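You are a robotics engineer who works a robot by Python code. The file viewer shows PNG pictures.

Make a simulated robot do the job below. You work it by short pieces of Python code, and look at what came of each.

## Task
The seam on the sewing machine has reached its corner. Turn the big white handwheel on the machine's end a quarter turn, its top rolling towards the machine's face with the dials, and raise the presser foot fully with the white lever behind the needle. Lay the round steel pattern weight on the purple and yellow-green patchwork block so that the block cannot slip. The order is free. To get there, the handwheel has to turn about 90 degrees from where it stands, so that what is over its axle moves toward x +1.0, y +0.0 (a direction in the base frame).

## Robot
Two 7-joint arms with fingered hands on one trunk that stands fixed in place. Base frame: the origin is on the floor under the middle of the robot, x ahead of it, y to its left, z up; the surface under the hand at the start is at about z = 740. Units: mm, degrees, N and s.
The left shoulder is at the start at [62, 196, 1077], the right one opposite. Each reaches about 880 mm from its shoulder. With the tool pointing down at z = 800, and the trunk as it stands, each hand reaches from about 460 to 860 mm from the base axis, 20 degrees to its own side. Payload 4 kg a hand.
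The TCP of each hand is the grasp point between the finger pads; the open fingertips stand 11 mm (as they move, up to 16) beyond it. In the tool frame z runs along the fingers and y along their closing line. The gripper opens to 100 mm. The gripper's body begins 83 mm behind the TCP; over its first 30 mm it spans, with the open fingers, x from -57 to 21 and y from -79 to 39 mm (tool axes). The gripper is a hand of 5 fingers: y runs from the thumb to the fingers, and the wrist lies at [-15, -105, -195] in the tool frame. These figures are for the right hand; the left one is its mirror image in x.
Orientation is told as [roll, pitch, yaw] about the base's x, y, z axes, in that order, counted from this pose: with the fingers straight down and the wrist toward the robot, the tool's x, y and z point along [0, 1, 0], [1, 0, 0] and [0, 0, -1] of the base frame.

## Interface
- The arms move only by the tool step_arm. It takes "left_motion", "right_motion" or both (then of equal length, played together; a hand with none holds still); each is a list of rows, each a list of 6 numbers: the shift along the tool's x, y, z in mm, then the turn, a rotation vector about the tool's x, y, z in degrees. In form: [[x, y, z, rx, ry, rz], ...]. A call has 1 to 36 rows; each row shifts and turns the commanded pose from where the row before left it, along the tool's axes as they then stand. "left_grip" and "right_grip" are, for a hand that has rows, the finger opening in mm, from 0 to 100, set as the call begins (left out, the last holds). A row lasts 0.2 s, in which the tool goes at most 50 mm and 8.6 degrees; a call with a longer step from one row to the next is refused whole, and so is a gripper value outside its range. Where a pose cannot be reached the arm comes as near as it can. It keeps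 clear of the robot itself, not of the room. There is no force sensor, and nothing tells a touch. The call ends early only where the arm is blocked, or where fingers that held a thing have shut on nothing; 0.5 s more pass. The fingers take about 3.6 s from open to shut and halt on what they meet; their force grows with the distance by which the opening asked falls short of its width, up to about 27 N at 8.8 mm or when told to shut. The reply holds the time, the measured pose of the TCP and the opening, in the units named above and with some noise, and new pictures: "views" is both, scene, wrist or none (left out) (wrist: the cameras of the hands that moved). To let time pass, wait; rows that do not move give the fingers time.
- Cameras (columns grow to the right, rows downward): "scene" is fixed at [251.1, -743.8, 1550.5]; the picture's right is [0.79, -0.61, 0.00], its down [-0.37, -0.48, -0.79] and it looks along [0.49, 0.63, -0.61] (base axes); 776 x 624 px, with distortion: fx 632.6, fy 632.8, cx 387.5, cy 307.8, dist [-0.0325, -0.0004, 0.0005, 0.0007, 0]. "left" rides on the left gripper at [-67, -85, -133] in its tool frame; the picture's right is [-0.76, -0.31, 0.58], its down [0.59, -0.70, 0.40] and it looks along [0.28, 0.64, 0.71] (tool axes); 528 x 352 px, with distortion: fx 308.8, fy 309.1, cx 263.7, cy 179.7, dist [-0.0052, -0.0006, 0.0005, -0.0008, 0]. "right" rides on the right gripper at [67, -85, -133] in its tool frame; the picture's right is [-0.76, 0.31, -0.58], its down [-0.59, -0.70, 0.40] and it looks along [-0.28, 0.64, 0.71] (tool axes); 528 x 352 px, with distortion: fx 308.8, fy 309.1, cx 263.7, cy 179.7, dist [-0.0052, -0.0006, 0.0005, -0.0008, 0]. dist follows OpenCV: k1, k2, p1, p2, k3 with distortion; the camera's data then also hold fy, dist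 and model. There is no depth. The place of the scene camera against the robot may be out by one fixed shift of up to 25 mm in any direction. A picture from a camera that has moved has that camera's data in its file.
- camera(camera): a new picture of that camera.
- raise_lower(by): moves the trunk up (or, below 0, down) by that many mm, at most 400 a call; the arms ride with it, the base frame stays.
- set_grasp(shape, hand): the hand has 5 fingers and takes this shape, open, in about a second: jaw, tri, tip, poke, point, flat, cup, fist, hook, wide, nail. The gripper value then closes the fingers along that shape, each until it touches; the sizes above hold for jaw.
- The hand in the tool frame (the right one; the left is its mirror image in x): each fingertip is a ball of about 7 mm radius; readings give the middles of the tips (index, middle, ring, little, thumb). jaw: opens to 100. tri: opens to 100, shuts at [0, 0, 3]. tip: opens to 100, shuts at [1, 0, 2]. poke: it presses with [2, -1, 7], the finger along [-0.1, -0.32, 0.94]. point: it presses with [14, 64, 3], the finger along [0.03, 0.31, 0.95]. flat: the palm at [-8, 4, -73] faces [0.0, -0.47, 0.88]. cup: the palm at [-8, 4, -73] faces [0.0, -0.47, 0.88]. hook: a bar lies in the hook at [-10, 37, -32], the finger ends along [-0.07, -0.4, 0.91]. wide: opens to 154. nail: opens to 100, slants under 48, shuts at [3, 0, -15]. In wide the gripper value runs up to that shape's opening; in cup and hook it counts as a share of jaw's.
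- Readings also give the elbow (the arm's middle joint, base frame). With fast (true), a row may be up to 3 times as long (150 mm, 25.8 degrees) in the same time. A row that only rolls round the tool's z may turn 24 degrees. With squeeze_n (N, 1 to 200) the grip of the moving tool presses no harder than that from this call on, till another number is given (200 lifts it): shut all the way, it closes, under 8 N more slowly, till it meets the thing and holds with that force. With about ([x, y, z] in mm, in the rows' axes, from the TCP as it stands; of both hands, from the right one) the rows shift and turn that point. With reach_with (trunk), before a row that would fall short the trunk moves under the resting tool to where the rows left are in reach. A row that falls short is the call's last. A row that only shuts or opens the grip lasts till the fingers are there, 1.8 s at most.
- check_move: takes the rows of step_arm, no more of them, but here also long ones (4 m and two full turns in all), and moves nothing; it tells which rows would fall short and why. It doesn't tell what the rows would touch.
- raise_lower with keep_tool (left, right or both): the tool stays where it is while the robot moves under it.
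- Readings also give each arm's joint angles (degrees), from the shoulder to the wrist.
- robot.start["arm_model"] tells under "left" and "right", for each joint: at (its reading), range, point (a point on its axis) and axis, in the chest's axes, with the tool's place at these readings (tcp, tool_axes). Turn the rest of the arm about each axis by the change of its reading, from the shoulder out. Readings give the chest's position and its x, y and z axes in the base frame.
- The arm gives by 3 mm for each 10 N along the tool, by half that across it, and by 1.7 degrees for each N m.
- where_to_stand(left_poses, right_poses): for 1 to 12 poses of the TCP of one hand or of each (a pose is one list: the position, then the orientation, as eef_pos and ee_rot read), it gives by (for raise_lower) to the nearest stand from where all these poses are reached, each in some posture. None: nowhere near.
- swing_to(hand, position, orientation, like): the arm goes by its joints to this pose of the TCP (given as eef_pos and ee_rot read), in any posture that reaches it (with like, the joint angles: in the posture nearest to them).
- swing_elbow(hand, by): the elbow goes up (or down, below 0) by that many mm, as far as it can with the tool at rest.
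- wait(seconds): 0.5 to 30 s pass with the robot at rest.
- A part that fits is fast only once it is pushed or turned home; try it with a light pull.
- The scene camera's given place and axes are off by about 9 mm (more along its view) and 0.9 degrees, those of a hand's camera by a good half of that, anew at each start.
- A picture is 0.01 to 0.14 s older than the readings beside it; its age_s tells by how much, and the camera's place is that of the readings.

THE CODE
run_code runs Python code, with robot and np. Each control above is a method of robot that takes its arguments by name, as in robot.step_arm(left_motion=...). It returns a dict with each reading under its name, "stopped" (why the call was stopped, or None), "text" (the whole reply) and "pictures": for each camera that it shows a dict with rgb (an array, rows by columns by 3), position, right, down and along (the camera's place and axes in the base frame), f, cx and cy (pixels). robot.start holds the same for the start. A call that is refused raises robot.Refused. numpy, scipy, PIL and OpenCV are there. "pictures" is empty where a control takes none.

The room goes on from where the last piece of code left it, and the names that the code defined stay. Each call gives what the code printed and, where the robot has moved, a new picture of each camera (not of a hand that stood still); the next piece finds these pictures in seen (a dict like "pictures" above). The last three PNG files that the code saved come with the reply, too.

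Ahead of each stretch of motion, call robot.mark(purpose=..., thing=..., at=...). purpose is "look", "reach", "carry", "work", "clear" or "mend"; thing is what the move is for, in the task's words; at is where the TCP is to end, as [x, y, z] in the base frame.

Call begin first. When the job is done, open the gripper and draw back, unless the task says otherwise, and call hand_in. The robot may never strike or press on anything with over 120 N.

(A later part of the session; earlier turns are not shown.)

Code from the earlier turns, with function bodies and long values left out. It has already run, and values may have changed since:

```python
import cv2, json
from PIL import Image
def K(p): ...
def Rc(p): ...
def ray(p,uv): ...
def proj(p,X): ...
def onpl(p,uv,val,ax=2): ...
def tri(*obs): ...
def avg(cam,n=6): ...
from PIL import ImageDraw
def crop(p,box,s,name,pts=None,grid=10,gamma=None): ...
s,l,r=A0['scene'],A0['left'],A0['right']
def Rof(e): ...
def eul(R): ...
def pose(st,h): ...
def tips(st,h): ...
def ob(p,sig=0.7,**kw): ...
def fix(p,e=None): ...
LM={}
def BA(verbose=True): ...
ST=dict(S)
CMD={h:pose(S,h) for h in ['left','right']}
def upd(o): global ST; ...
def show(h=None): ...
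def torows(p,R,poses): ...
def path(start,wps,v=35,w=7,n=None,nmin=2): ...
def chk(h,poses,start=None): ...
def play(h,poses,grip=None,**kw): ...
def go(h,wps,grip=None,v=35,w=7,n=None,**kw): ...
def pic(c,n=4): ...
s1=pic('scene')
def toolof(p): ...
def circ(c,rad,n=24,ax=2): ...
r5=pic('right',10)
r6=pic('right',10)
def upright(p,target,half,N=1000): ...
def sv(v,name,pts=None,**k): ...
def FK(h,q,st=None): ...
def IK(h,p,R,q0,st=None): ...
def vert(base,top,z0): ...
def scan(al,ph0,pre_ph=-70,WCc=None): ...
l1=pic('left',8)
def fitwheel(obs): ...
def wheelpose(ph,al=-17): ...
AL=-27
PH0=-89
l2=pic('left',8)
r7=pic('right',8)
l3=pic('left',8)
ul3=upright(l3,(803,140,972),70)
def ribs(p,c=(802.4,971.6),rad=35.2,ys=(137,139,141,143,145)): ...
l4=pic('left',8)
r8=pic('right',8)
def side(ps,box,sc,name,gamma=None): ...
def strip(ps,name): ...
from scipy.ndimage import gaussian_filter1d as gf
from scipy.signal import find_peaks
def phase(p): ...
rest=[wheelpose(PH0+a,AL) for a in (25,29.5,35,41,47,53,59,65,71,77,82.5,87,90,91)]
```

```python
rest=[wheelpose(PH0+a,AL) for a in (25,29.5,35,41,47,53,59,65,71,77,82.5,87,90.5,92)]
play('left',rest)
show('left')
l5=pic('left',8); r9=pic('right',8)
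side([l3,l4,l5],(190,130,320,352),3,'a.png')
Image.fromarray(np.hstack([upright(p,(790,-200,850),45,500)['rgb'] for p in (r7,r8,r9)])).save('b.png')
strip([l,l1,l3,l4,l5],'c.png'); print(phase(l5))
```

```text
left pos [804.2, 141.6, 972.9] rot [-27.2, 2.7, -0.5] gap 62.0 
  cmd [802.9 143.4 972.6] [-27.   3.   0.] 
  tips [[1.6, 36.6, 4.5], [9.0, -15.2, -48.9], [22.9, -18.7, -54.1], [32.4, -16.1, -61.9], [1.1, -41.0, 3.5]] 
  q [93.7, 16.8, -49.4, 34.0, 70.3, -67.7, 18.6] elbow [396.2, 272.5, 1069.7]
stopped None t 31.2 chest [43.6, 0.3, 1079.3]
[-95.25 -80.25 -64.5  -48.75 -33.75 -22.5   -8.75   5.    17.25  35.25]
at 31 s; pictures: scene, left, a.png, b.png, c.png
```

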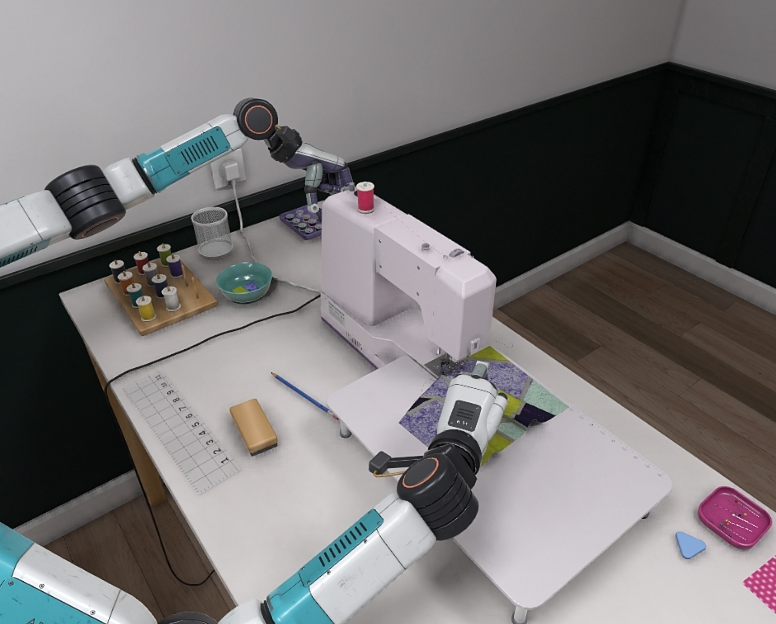

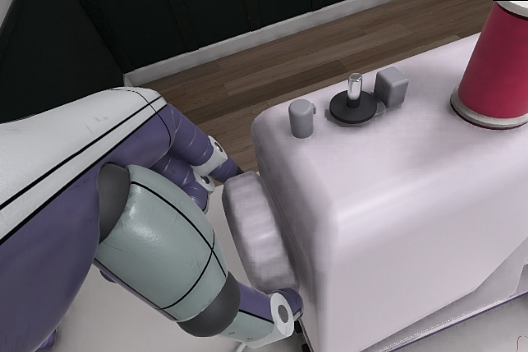

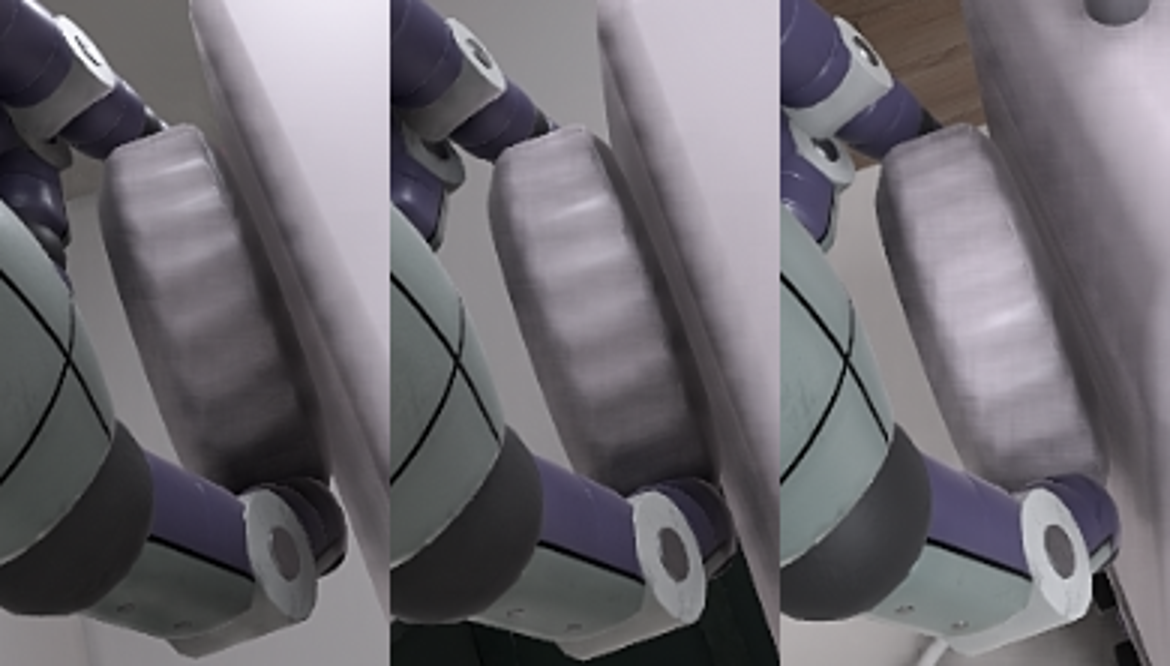

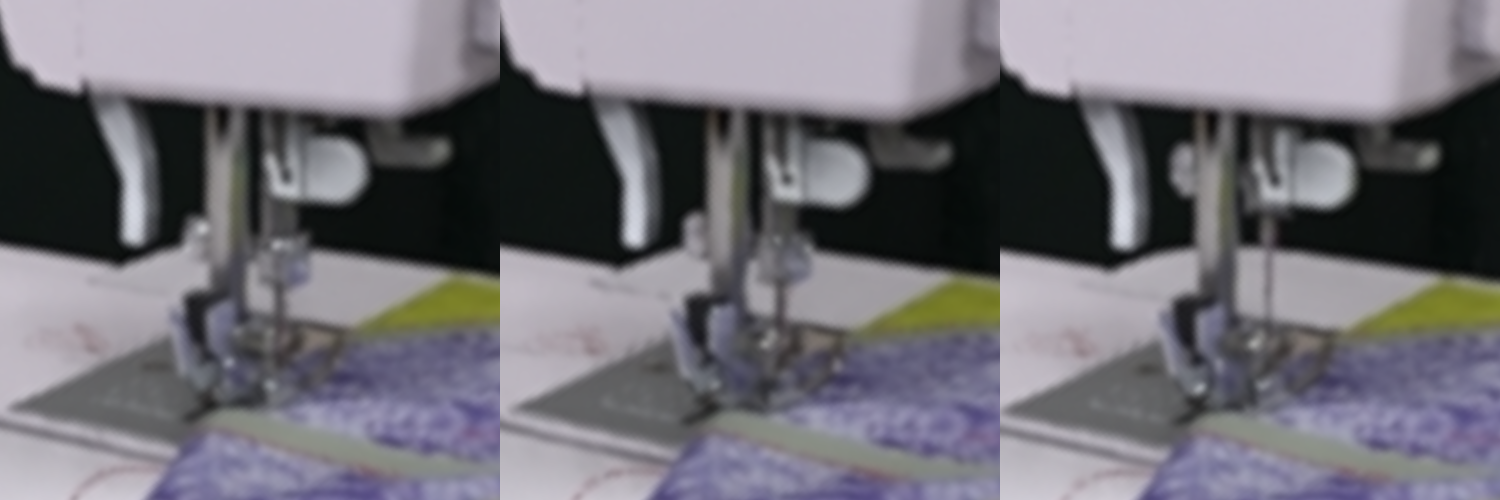

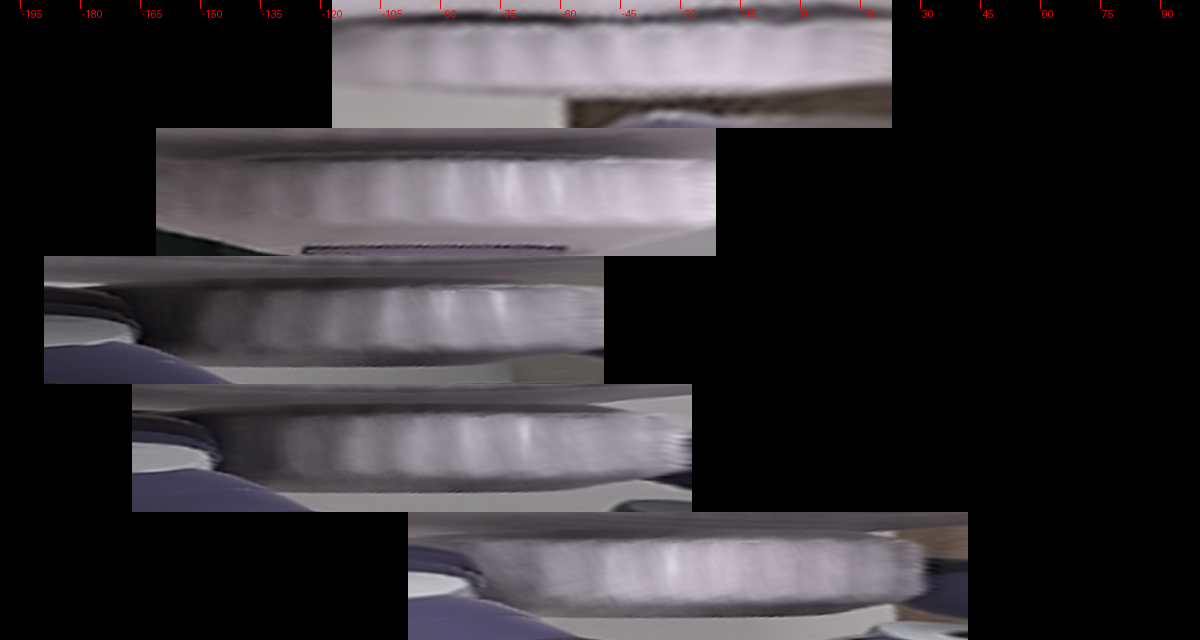

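```python
rest=[wheelpose(PH0+a,AL) for a in (94,95.7)]
t=chk('left',rest); print(t)
if t.startswith('every'):
    play('left',rest)
show('left')
l6=pic('left',8); r10=pic('right',8)
strip([l,l3,l5,l6],'c.png'); print(phase(l6))
Image.fromarray(np.hstack([upright(p,(790,-200,850),45,500)['rgb'] for p in (r7,r9,r10)])).save('b.png')
```

```text
every row is in reach
left fingertips at the last pose, as now bent (base frame): [[839.0, 140.0, 966.0], [793.0, 171.0, 1015.0], [789.0, 187.0, 1013.0], [791.0, 198.0, 1016.0], [762.0, 141.0, 976.0]]
left pos [804.2, 141.6, 971.3] rot [-27.0, 6.4, -0.3] gap 62.5 
  cmd [803.1 143.4 972.5] [-27.    6.7  -0. ] 
  tips [[-0.7, 36.7, 4.6], [9.0, -15.2, -48.9], [22.9, -18.7, -54.1], [32.4, -16.1, -61.9], [-0.1, -41.8, 2.8]] 
  q [99.0, 10.7, -48.9, 18.0, 71.5, -69.3, 11.7] elbow [404.4, 239.2, 1102.0]
stopped None t 32.1 chest [43.7, 0.5, 1079.3]
[-86.75 -73.   -58.25 -43.25 -28.75 -17.25  -3.    11.    23.5   34.    44.75]
at 32 s; pictures: scene, left, c.png, b.png
```

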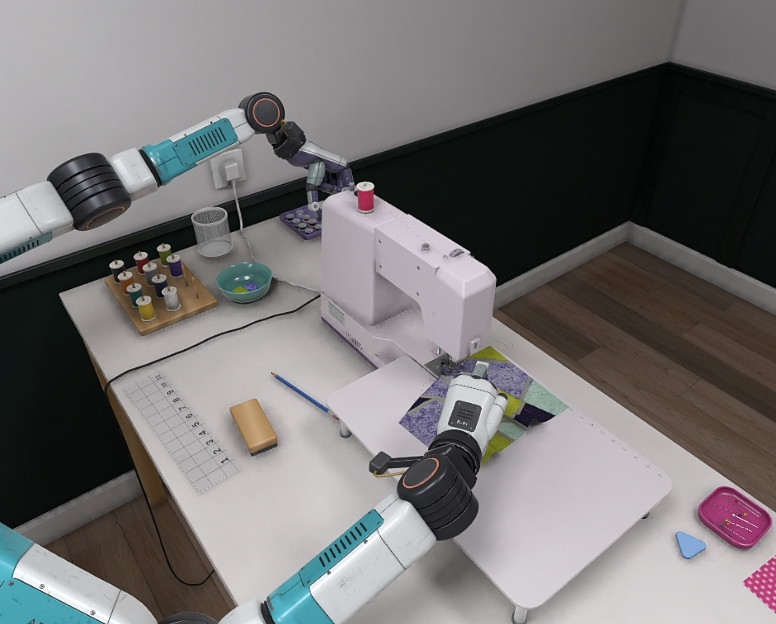

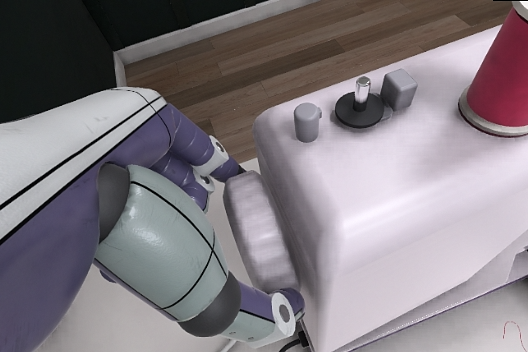

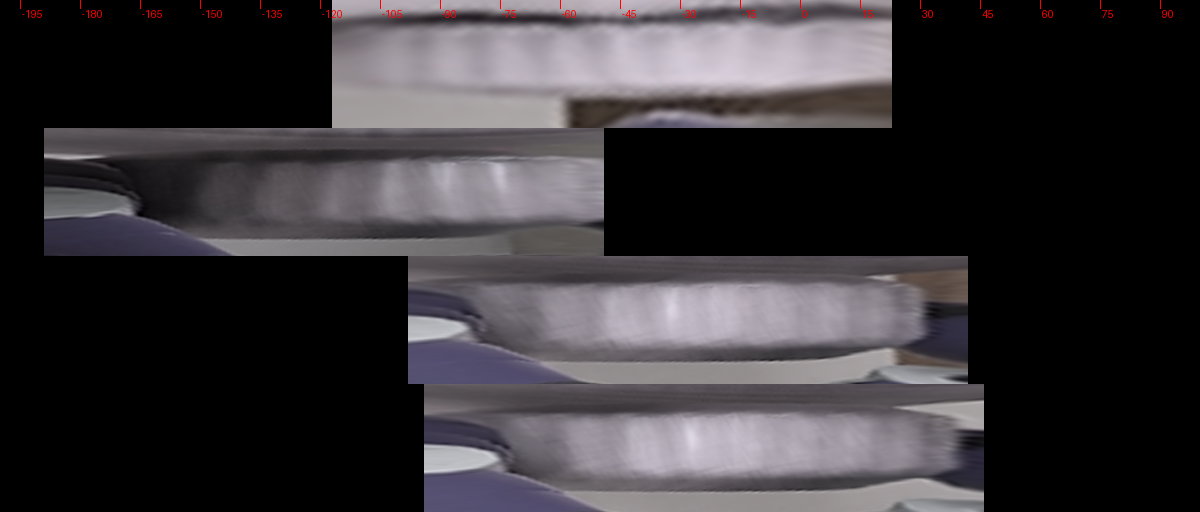

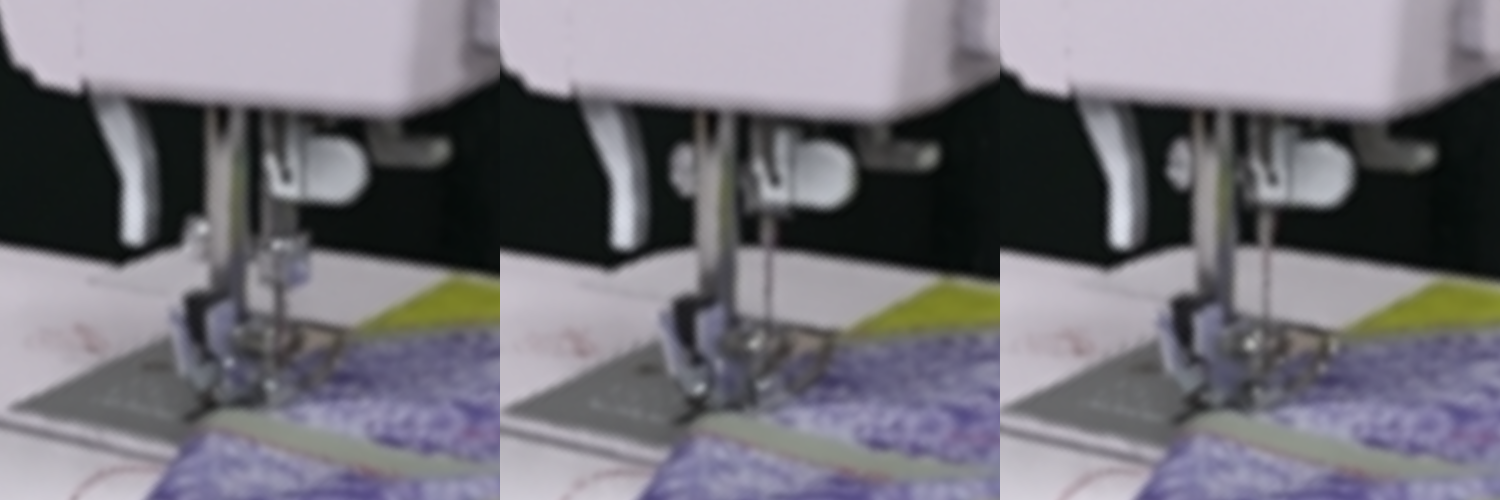

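```python
u6=upright(r6,(785,-190,858),55)
sv(u6,'a.png',pts=[LM['lever']])
T=LM['lever']; tp=proj(u6,T)[0]; print(tp)
px=[tp+d for d in ([0,0],[0,-50],[-2,-105],[-25,-170],[-50,-235])]
HA=np.array([onpl(u6,q,T[0],0) for q in px]); HB=np.array([onpl(u6,q,T[1],1) for q in px]); print(HA,HB)
def panel(p,c=(779,-182,862),half=25,N=500,sets=()):
    v=upright(p,c,half,N); I=Image.fromarray(v['rgb']); d=ImageDraw.Draw(I)
    for pts,col in sets:
        for x,y in proj(v,pts): d.ellipse([x-2,y-2,x+2,y+2],fill=col)
    return np.array(I)
ims=[panel(p,sets=[(HA,'red'),(HB,'blue')]) for p in (l,r,s1,r5)]
Image.fromarray(np.vstack([np.hstack(ims[:2]),np.hstack(ims[2:])])).save('b.png')
```

```text
[409.449 567.604]
[[ 779.11  -181.901  850.443]
 [ 779.11  -181.954  856.134]
 [ 779.11  -181.744  862.303]
 [ 779.11  -178.733  869.227]
 [ 779.11  -175.451  876.126]] [[ 779.11  -181.901  850.443]
 [ 779.185 -181.901  856.111]
 [ 778.886 -181.901  862.364]
 [ 774.696 -181.901  870.297]
 [ 770.292 -181.901  878.011]]
at 32 s; pictures: a.png, b.png
```

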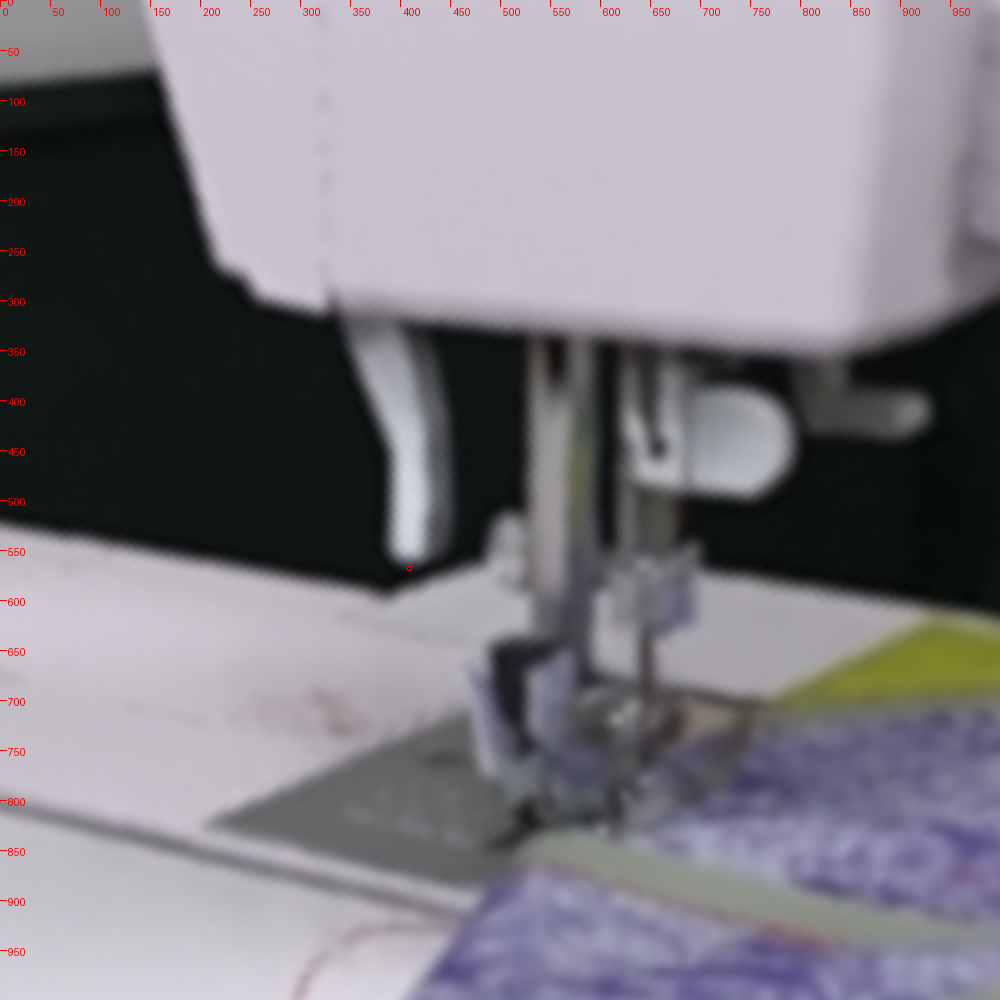

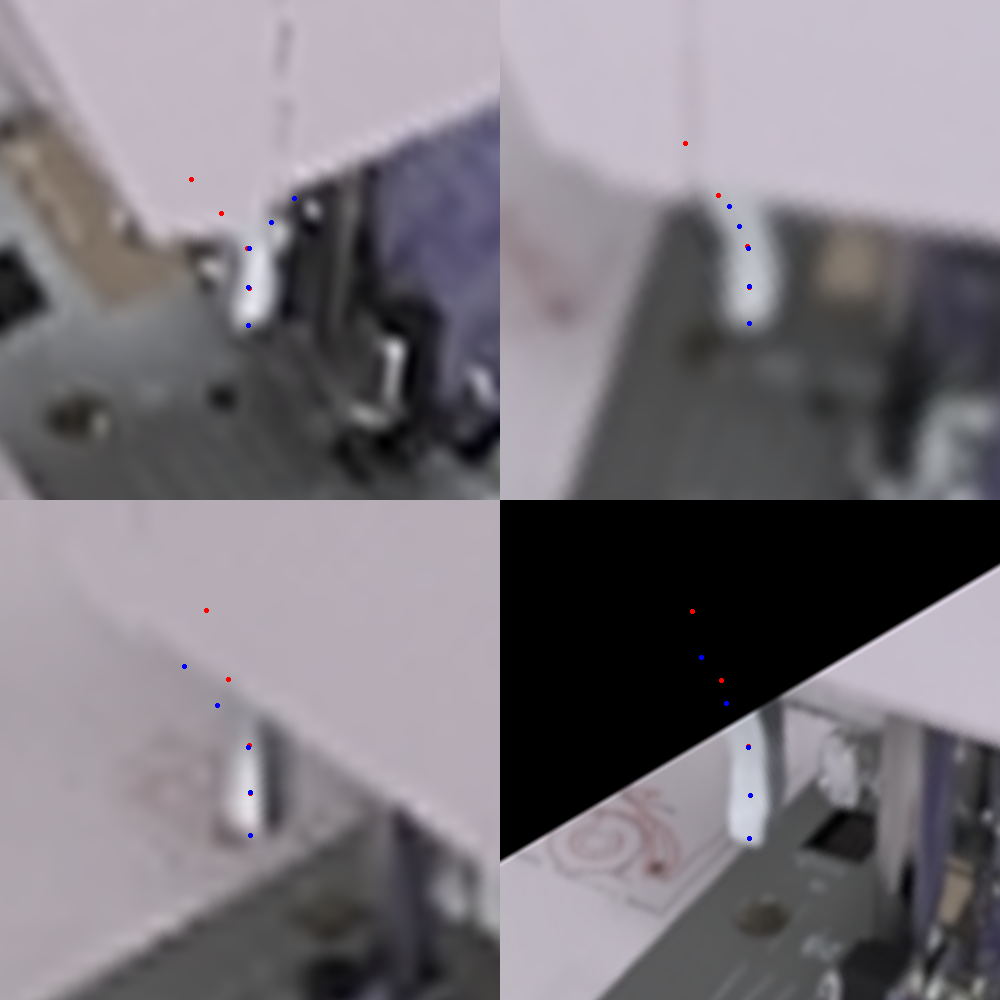

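```python
robot.mark(purpose='clear',thing='big white handwheel',at=[700,175,985])
p,R=CMD['left']
ps1=[(p,R)]*5+path((p,R),[((800,176,985),Rof([-27,-2,0])),((700,175,985),Rof([-20,-22,-5]))],v=22)
ps2=path(ps1[-1],[((680,100,965),Rof([-13,-32,-14])),((690,-60,900),Rof([0,-50,-28]))],v=36)
print(len(ps1),len(ps2),chk('left',ps1+ps2))
```

```text
14 10 every row is in reach
left fingertips at the last pose, as now bent (base frame): [[713.0, -75.0, 928.0], [652.0, -32.0, 922.0], [653.0, -16.0, 922.0], [653.0, -6.0, 928.0], [668.0, -50.0, 868.0]]
at 32 s; pictures: scene
```

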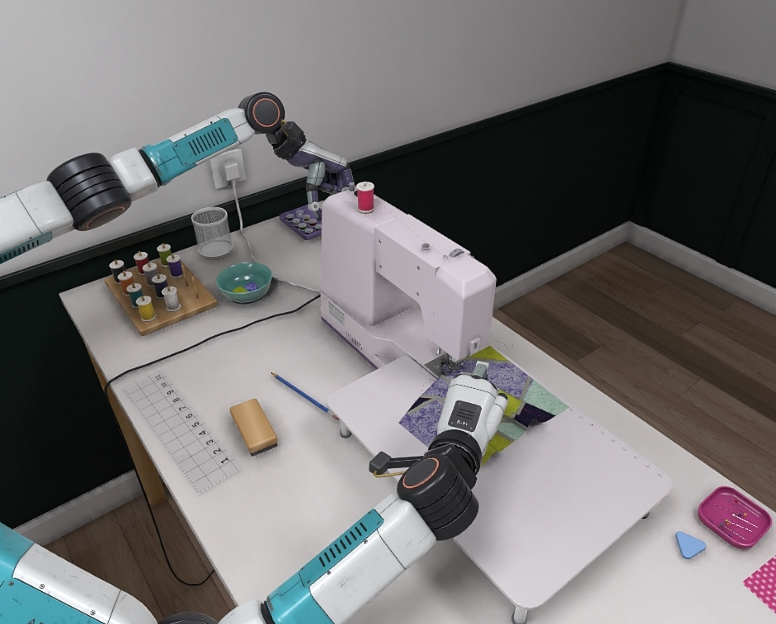

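```python
play('left',[(p,R)],grip=88)
print(ST['left_finger_gap'])
l7=pic('left',6); print(phase(l7))
if ST['left_finger_gap']>82:
    ps=path((p,R),[((801,178,985),Rof([-27,-2,0])),((705,176,985),Rof([-20,-22,-5]))],v=24)
    play('left',ps)
    l8=pic('left',6); print(phase(l8))
    robot.mark(purpose='reach',thing='white presser foot lever behind the needle',at=[690,-60,900])
    go('left',[((682,100,965),Rof([-13,-32,-14])),((690,-60,900),Rof([0,-50,-28]))],v=36)
    show('left')
    l9=pic('left',10); r11=pic('right',8)
    strip([l,l6,l7,l8],'c.png')
    Image.fromarray(panel(l9,(785,-185,858),45,1000,sets=[(HA,'red'),(HB,'blue')])).save('a.png')
    Image.fromarray(np.hstack([upright(p,(790,-200,850),45,500)['rgb'] for p in (r7,r10,r11)])).save('b.png')
```

```text
90.5
[-81.75 -70.5  -58.5  -43.75 -29.   -18.25  -4.5    9.75  22.    32.25]
[-122.75 -107.    -91.5   -73.5   -58.5   -48.25  -35.25  -21.5    -3.75]
left pos [689.4, -64.9, 901.5] rot [0.0, -50.0, -28.0] gap 90.4 
  cmd [690. -60. 900.] [  0. -50. -28.] 
  tips [[-1.1, 50.3, 1.2], [8.7, -12.2, -31.9], [23.7, -16.4, -40.7], [33.7, -16.1, -49.2], [0.1, -51.9, 3.2]] 
  q [54.2, 19.7, -52.3, 96.9, -4.5, -35.2, 49.5] elbow [314.3, 287.8, 862.7]
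stopped None t 38.9 chest [43.0, -1.2, 1078.2]
at 39 s; pictures: scene, left, c.png, a.png, b.png
```

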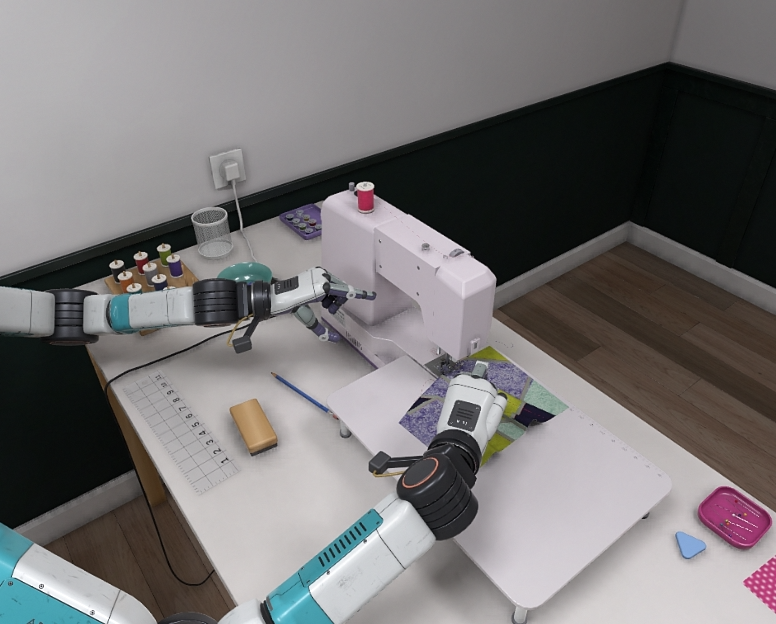

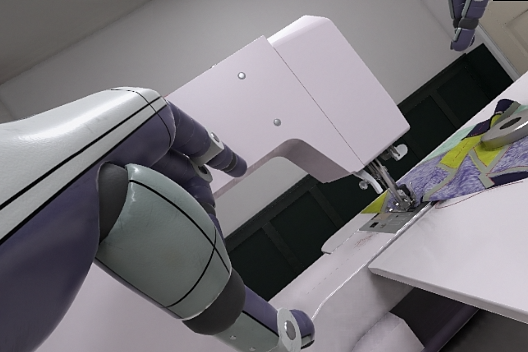

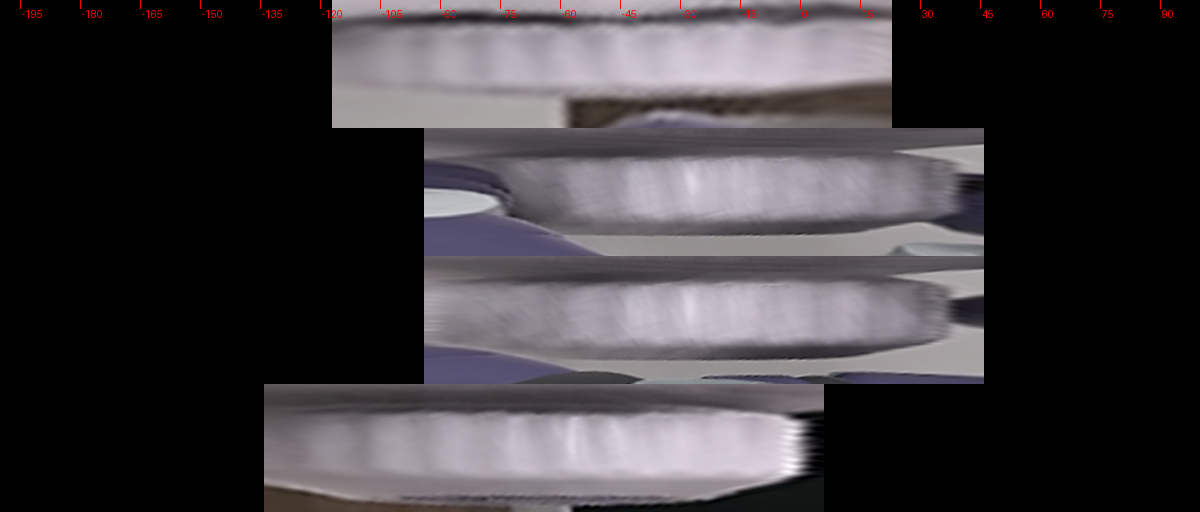

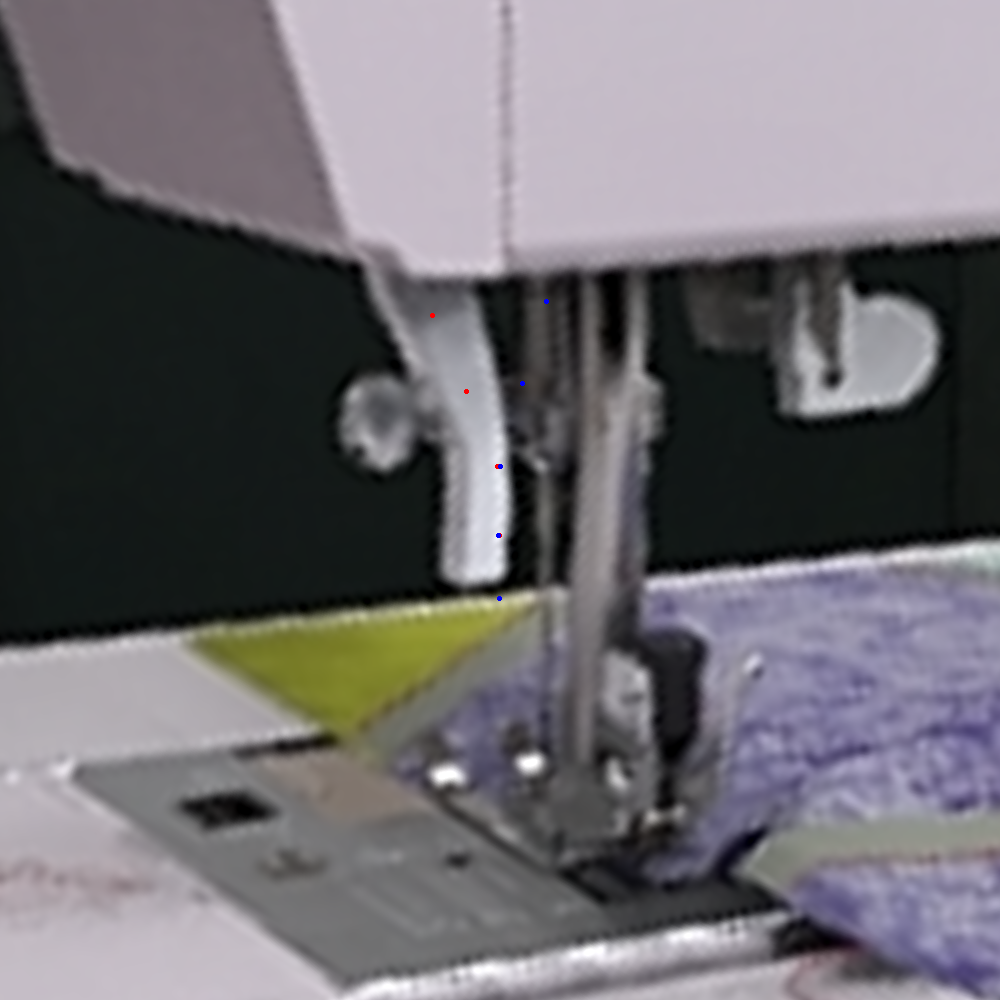

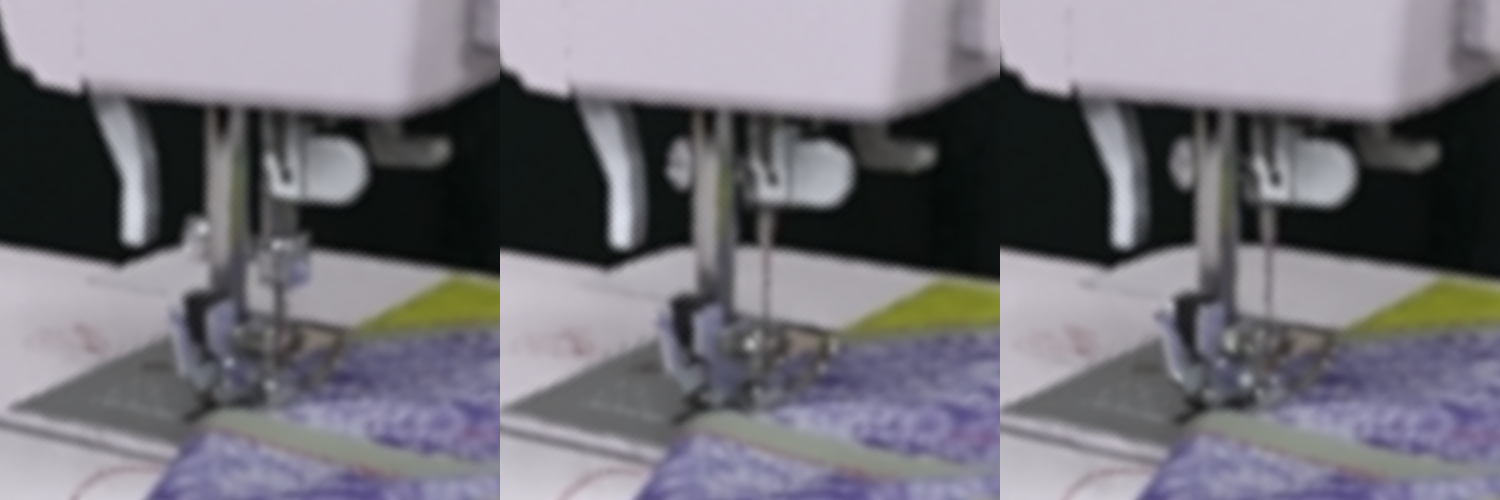

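```python
uL=upright(l9,(785,-185,858),45); uR=upright(r11,(785,-185,858),45)
sv(uR,'a.png'); sv(uL,'b.png')
crop(l9,(220,20,420,260),5,'c.png')
```

```text
at 39 s; pictures: a.png, b.png, c.png
```

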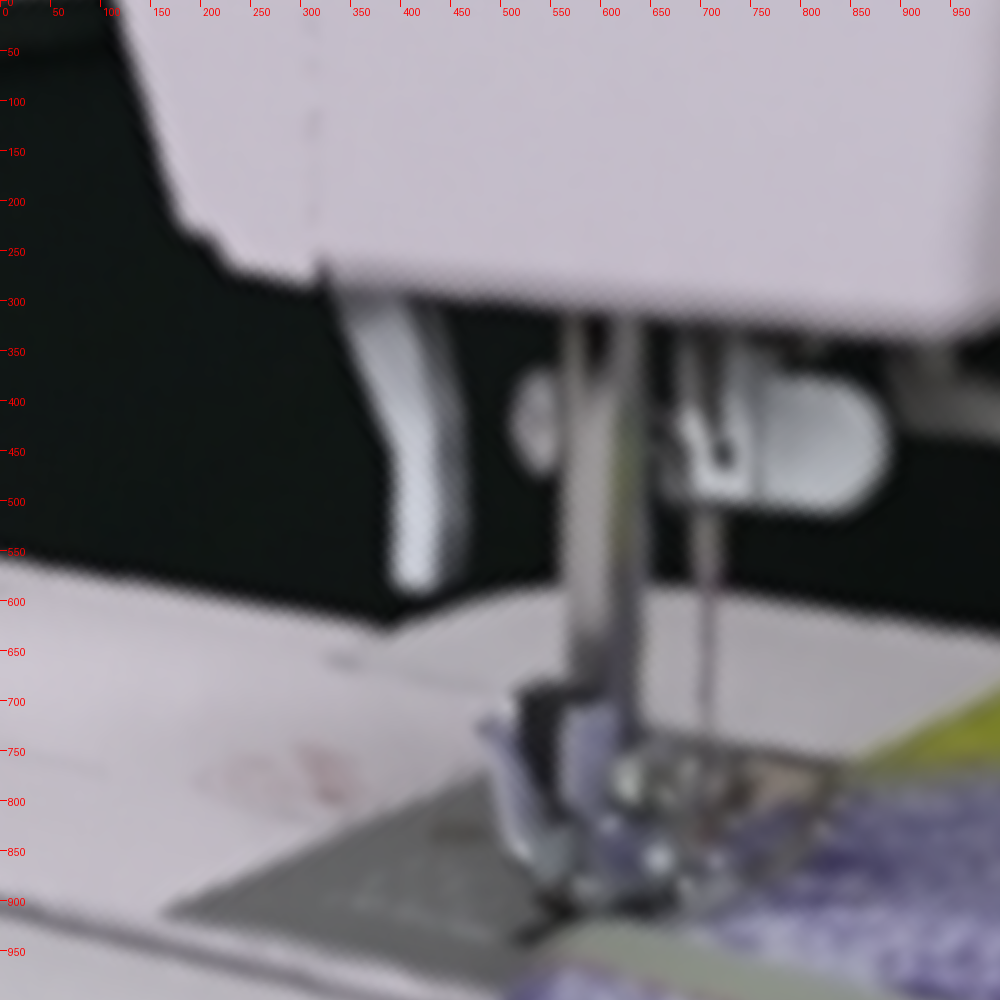

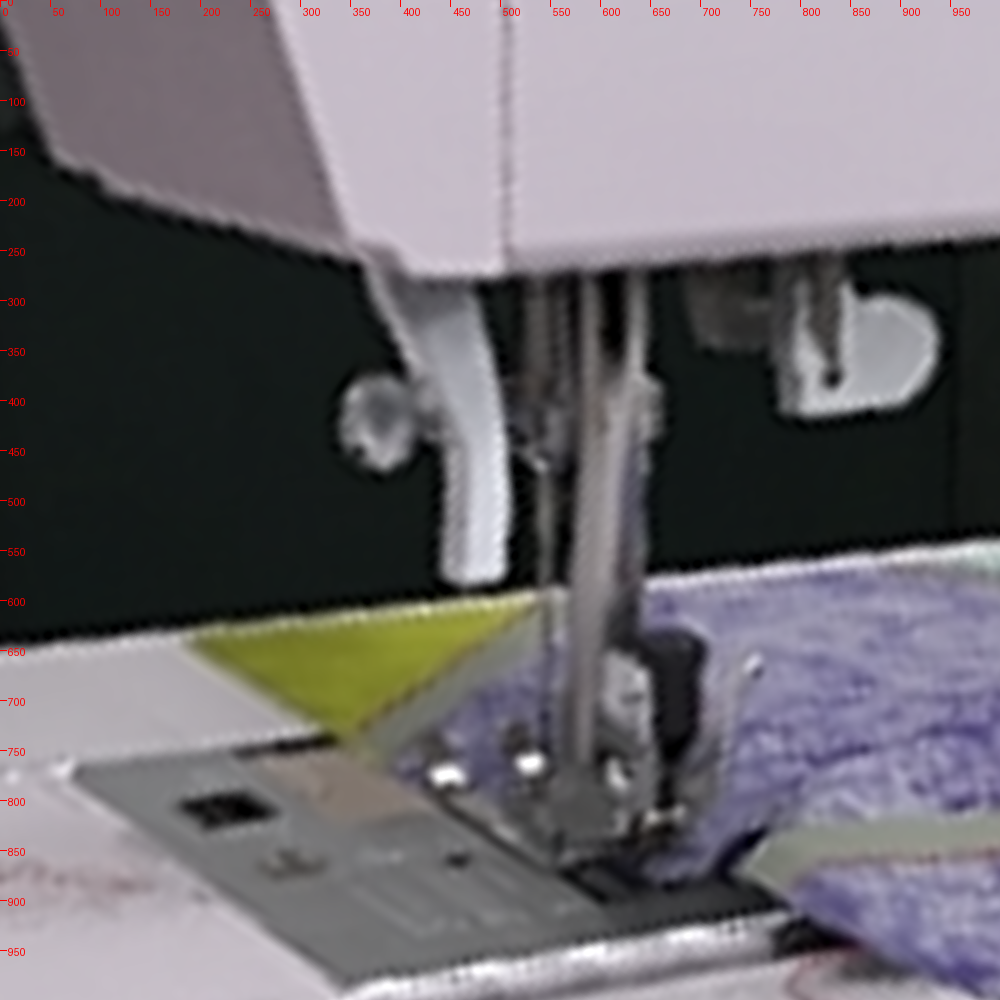

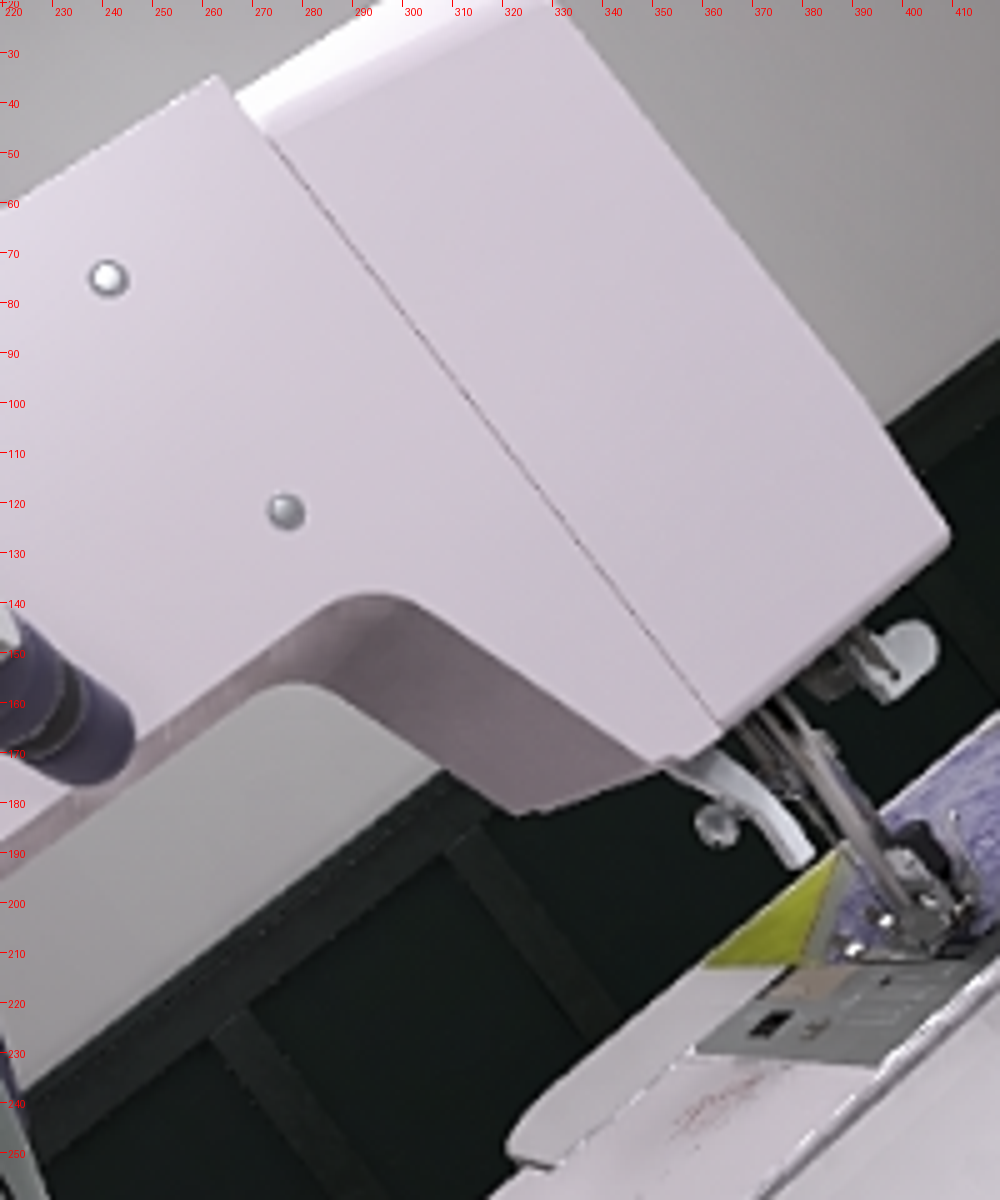

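```python
def raw(v,p,uv):
    o,d=ray(v,uv); return proj(fix(p),o+d*300)[0]
feat={'lever':((485,585),(414,593)),'plate':((338,990),(160,912)),'seam':((507,272),(320,280)),'bh':((832,380),(727,455)),'holder':((680,632),(550,683)),'screw':((378,422),(540,422)),'hnotch':((345,245),(183,225))}
RAW={k:(raw(uL,l9,a),raw(uR,r11,b)) for k,(a,b) in feat.items()}
extra={'bar':((610,500),(603,515)),'needle':((547,600),(707,620)),'bend':((486,460),(416,462)),'ltop':((440,300),(368,302)),'lR':((508,570),(438,578)),'lL':((462,570),(391,575)),'cut':((755,660),(482,720))}
RX={k:(raw(uL,l9,a),raw(uR,r11,b)) for k,(a,b) in extra.items()}
outl=[raw(uL,l9,q) for q in [(472,283),(488,340),(502,400),(510,470),(510,530),(506,580),(464,585),(466,520),(463,460),(445,400),(420,340),(395,290)]]
headl=[raw(uL,l9,q) for q in [(272,0),(310,130),(345,243),(385,247),(408,275),(505,275)]]+[np.array(q) for q in [(303,139.5),(295,138),(286,140.5),(246,168),(409.5,127)]]
lback=raw(uR,r11,(468,540))
for k,(a,b) in RAW.items(): ob(l9,**{k:a}); ob(r11,**{k:b})
ob(l9,sc2=(241.3,75),sc3=(276.7,121.7))
BA()
for k,(a,b) in {**RAW,**RX}.items(): print(k,tri((fix(l9),a),(fix(r11),b)))
xl=tri((fix(l9),RAW['lever'][0]),(fix(r11),RAW['lever'][1]))[0][0]
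LO=np.array([onpl(fix(l9),q,xl,0) for q in outl]); print(LO)
HO=np.array([onpl(fix(l9),q,LM['seam'][0],0) for q in headl]); print(HO)
print('lever back',onpl(fix(r11),lback,LO[4][1],1))
```

```text
{'scene': array([  7.678,  11.302, -16.247,   0.021,  -1.04 ,   0.133]), 'left': array([ 5.624,  2.548, -1.618, -0.901, -0.277, -0.18 ]), 'right': array([-0.847, -3.279, -9.555, -0.269, -0.166, -0.606])} zflat 822.1252406165207 1.1411812378718638 rms 0.5650259277974794
bh [ 774.  -214.4  867.3] [1.  0.7 0.6]
bob [ 839.3 -122.7  821.4] [2.6 1.1 3. ]
c1 [ 647.9 -234.6  822.1] [1.1 1.  1.2]
c2 [ 648.  -376.5  822.1] [1.1 0.9 1.2]
c3 [ 886.3 -375.3  822.1] [1.6 0.8 1.2]
c4 [ 885.5 -193.3  822.1] [2.2 1.9 1.2]
d1 [ 855.4 -375.3  822.1] [1.4 0.8 1.2]
d2 [ 787.5 -375.8  822.1] [1.1 0.7 1.2]
d3 [ 837.7 -329.7  822.2] [1.3 0.9 1.2]
d4 [ 709.3 -218.2  822.1] [1.1 0.9 1.2]
hc [ 770.2 -237.9  880.7] [1.4 0.9 1.6]
hnotch [ 767.3 -163.   882.9] [0.9 0.7 0.6]
holder [ 772.7 -198.1  845.5] [1.  0.7 0.7]
lever [ 778.3 -181.1  850.1] [0.8 0.7 0.6]
plate [ 765.4 -161.5  819.6] [0.8 0.7 0.7]
sc1 [ 767.6  -38.7 1005.2] [1.5 1.  1.5]
sc2 [ 767.2 -138.7 1005.7] [0.9 0.8 0.8]
sc3 [ 767.6 -138.8  955.5] [0.8 0.7 0.6]
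sc4 [767.4 -38.6 955.2] [1.6 1.1 1.7]
screw [ 798.6 -180.1  861.8] [1.1 0.8 0.7]
seam [ 767.9 -178.   879.9] [0.8 0.7 0.6]
spool [ 791.1   32.9 1069.3] [1.9 1.2 1.6]
stop [ 812.5  107.7 1038.5] [2.4 1.7 2.2]
t1 [ 838.3  -24.2 1025.5] [1.8 1.2 1.6]
t2 [ 768.4  -24.9 1024.2] [1.7 1.1 1.8]
w [ 720.4 -528.5  828.1] [1.  0.9 1.9]
y1 [ 814.1 -264.6  822.3] [1.8 1.5 1.2]
y2 [ 741.3 -322.3  822.1] [1.3 1.  1.2]
big right y1 [-1.415 -0.292]
lever (array([ 777.111, -180.792,  850.311]), [array([0.3, 0.3]), array([ 0.3, -0.3])])
plate (array([ 764.74 , -160.913,  819.713]), [array([0.3, 0.2]), array([ 0.3, -0.2])])
seam (array([ 767.376, -177.89 ,  879.64 ]), [array([0.2, 0.2]), array([ 0.2, -0.3])])
bh (array([ 774.006, -214.446,  867.288]), [array([-0.1, -0.1]), array([-0.1,  0.1])])
holder (array([ 772.682, -198.152,  845.525]), [array([ 0., -0.]), array([-0., -0.])])
screw (array([ 798.56 , -180.147,  861.858]), [array([0.1, 0. ]), array([ 0. , -0.1])])
hnotch (array([ 767.315, -162.973,  882.899]), [array([0.1, 0. ]), array([ 0.1, -0.1])])
bar (array([ 783.465, -196.505,  856.915]), [array([-0.9, -0.8]), array([-0.8,  0.9])])
needle (array([ 799.119, -198.166,  844.035]), [array([-0.8, -0.8]), array([-0.8,  0.8])])
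bend (array([ 777.298, -180.869,  861.922]), [array([-0., -0.]), array([-0.,  0.])])
ltop (array([ 776.747, -176.139,  876.195]), [array([0.2, 0.2]), array([ 0.2, -0.2])])
lR (array([ 777.409, -183.163,  851.681]), [array([0.1, 0. ]), array([ 0. , -0.1])])
lL (array([ 776.898, -178.44 ,  851.81 ]), [array([0.4, 0.4]), array([ 0.4, -0.4])])
cut (array([ 760.975, -199.028,  845.404]), [array([0.1, 0.1]), array([ 0.1, -0.1])])
[[ 777.111 -179.36   877.704]
 [ 777.111 -180.932  872.6  ]
 [ 777.111 -182.328  867.182]
 [ 777.111 -183.151  860.849]
 [ 777.111 -183.181  855.428]
 [ 777.111 -182.808  850.919]
 [ 777.111 -178.655  850.872]
 [ 777.111 -178.836  856.722]
 [ 777.111 -178.529  862.123]
 [ 777.111 -176.771  867.586]
 [ 777.111 -174.365  873.023]
 [ 777.111 -171.993  877.517]]
[[ 767.94  -156.957  902.917]
 [ 767.94  -160.188  892.416]
 [ 767.94  -163.242  883.054]
 [ 767.94  -166.85   882.537]
 [ 767.94  -168.942  880.094]
 [ 767.94  -177.95   879.593]
 [ 767.94  -147.845  930.085]
 [ 767.94  -142.94   935.178]
 [ 767.94  -135.208  937.996]
 [ 767.94   -93.531  939.187]
 [ 767.94  -236.163  881.658]]
lever back [ 782.11  -183.181  854.155]
at 39 s; pictures: none, as the robot has not moved
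```

```python
robot.mark(purpose='reach',thing='white presser foot lever behind the needle',at=[770,-155,895])
o=upd(robot.set_grasp(shape='point',hand='right')); show()
r12=pic('right',6); l10=pic('left',6); s12=pic('scene',4)
crop(fix(r12),(180,90,528,352),3,'a.png',pts=tips(ST,'right'),grid=20)
crop(fix(s12),(360,320,580,520),5,'b.png',pts=tips(ST,'right'))
```

```text
left pos [689.5, -64.5, 901.4] rot [-0.1, -49.8, -28.0] gap 90.4 
  cmd [690. -60. 900.] [  0. -50. -28.] 
  tips [[-1.1, 50.3, 1.2], [8.7, -12.2, -31.9], [23.7, -16.4, -40.7], [33.7, -16.1, -49.2], [0.1, -51.9, 3.2]] 
  q [54.2, 19.8, -52.3, 96.9, -4.4, -35.3, 49.5] elbow [314.8, 294.8, 859.4]
right pos [715.1, -324.2, 889.7] rot [-0.1, -44.9, 32.0] gap 0.0 
  cmd [ 715. -325.  890.] [ -0. -45.  32.] 
  tips [[14.5, 65.7, -6.2], [-9.2, -17.1, -37.0], [-24.5, -21.3, -45.4], [-36.8, -17.8, -46.8], [18.7, 32.2, -24.2]] 
  q [42.6, 40.7, -8.8, 76.5, 95.6, -43.0, -51.7] elbow [236.4, -416.7, 873.4]
stopped None t 40.5 chest [43.0, -1.2, 1078.2]
at 41 s; pictures: scene, right, a.png, b.png
```

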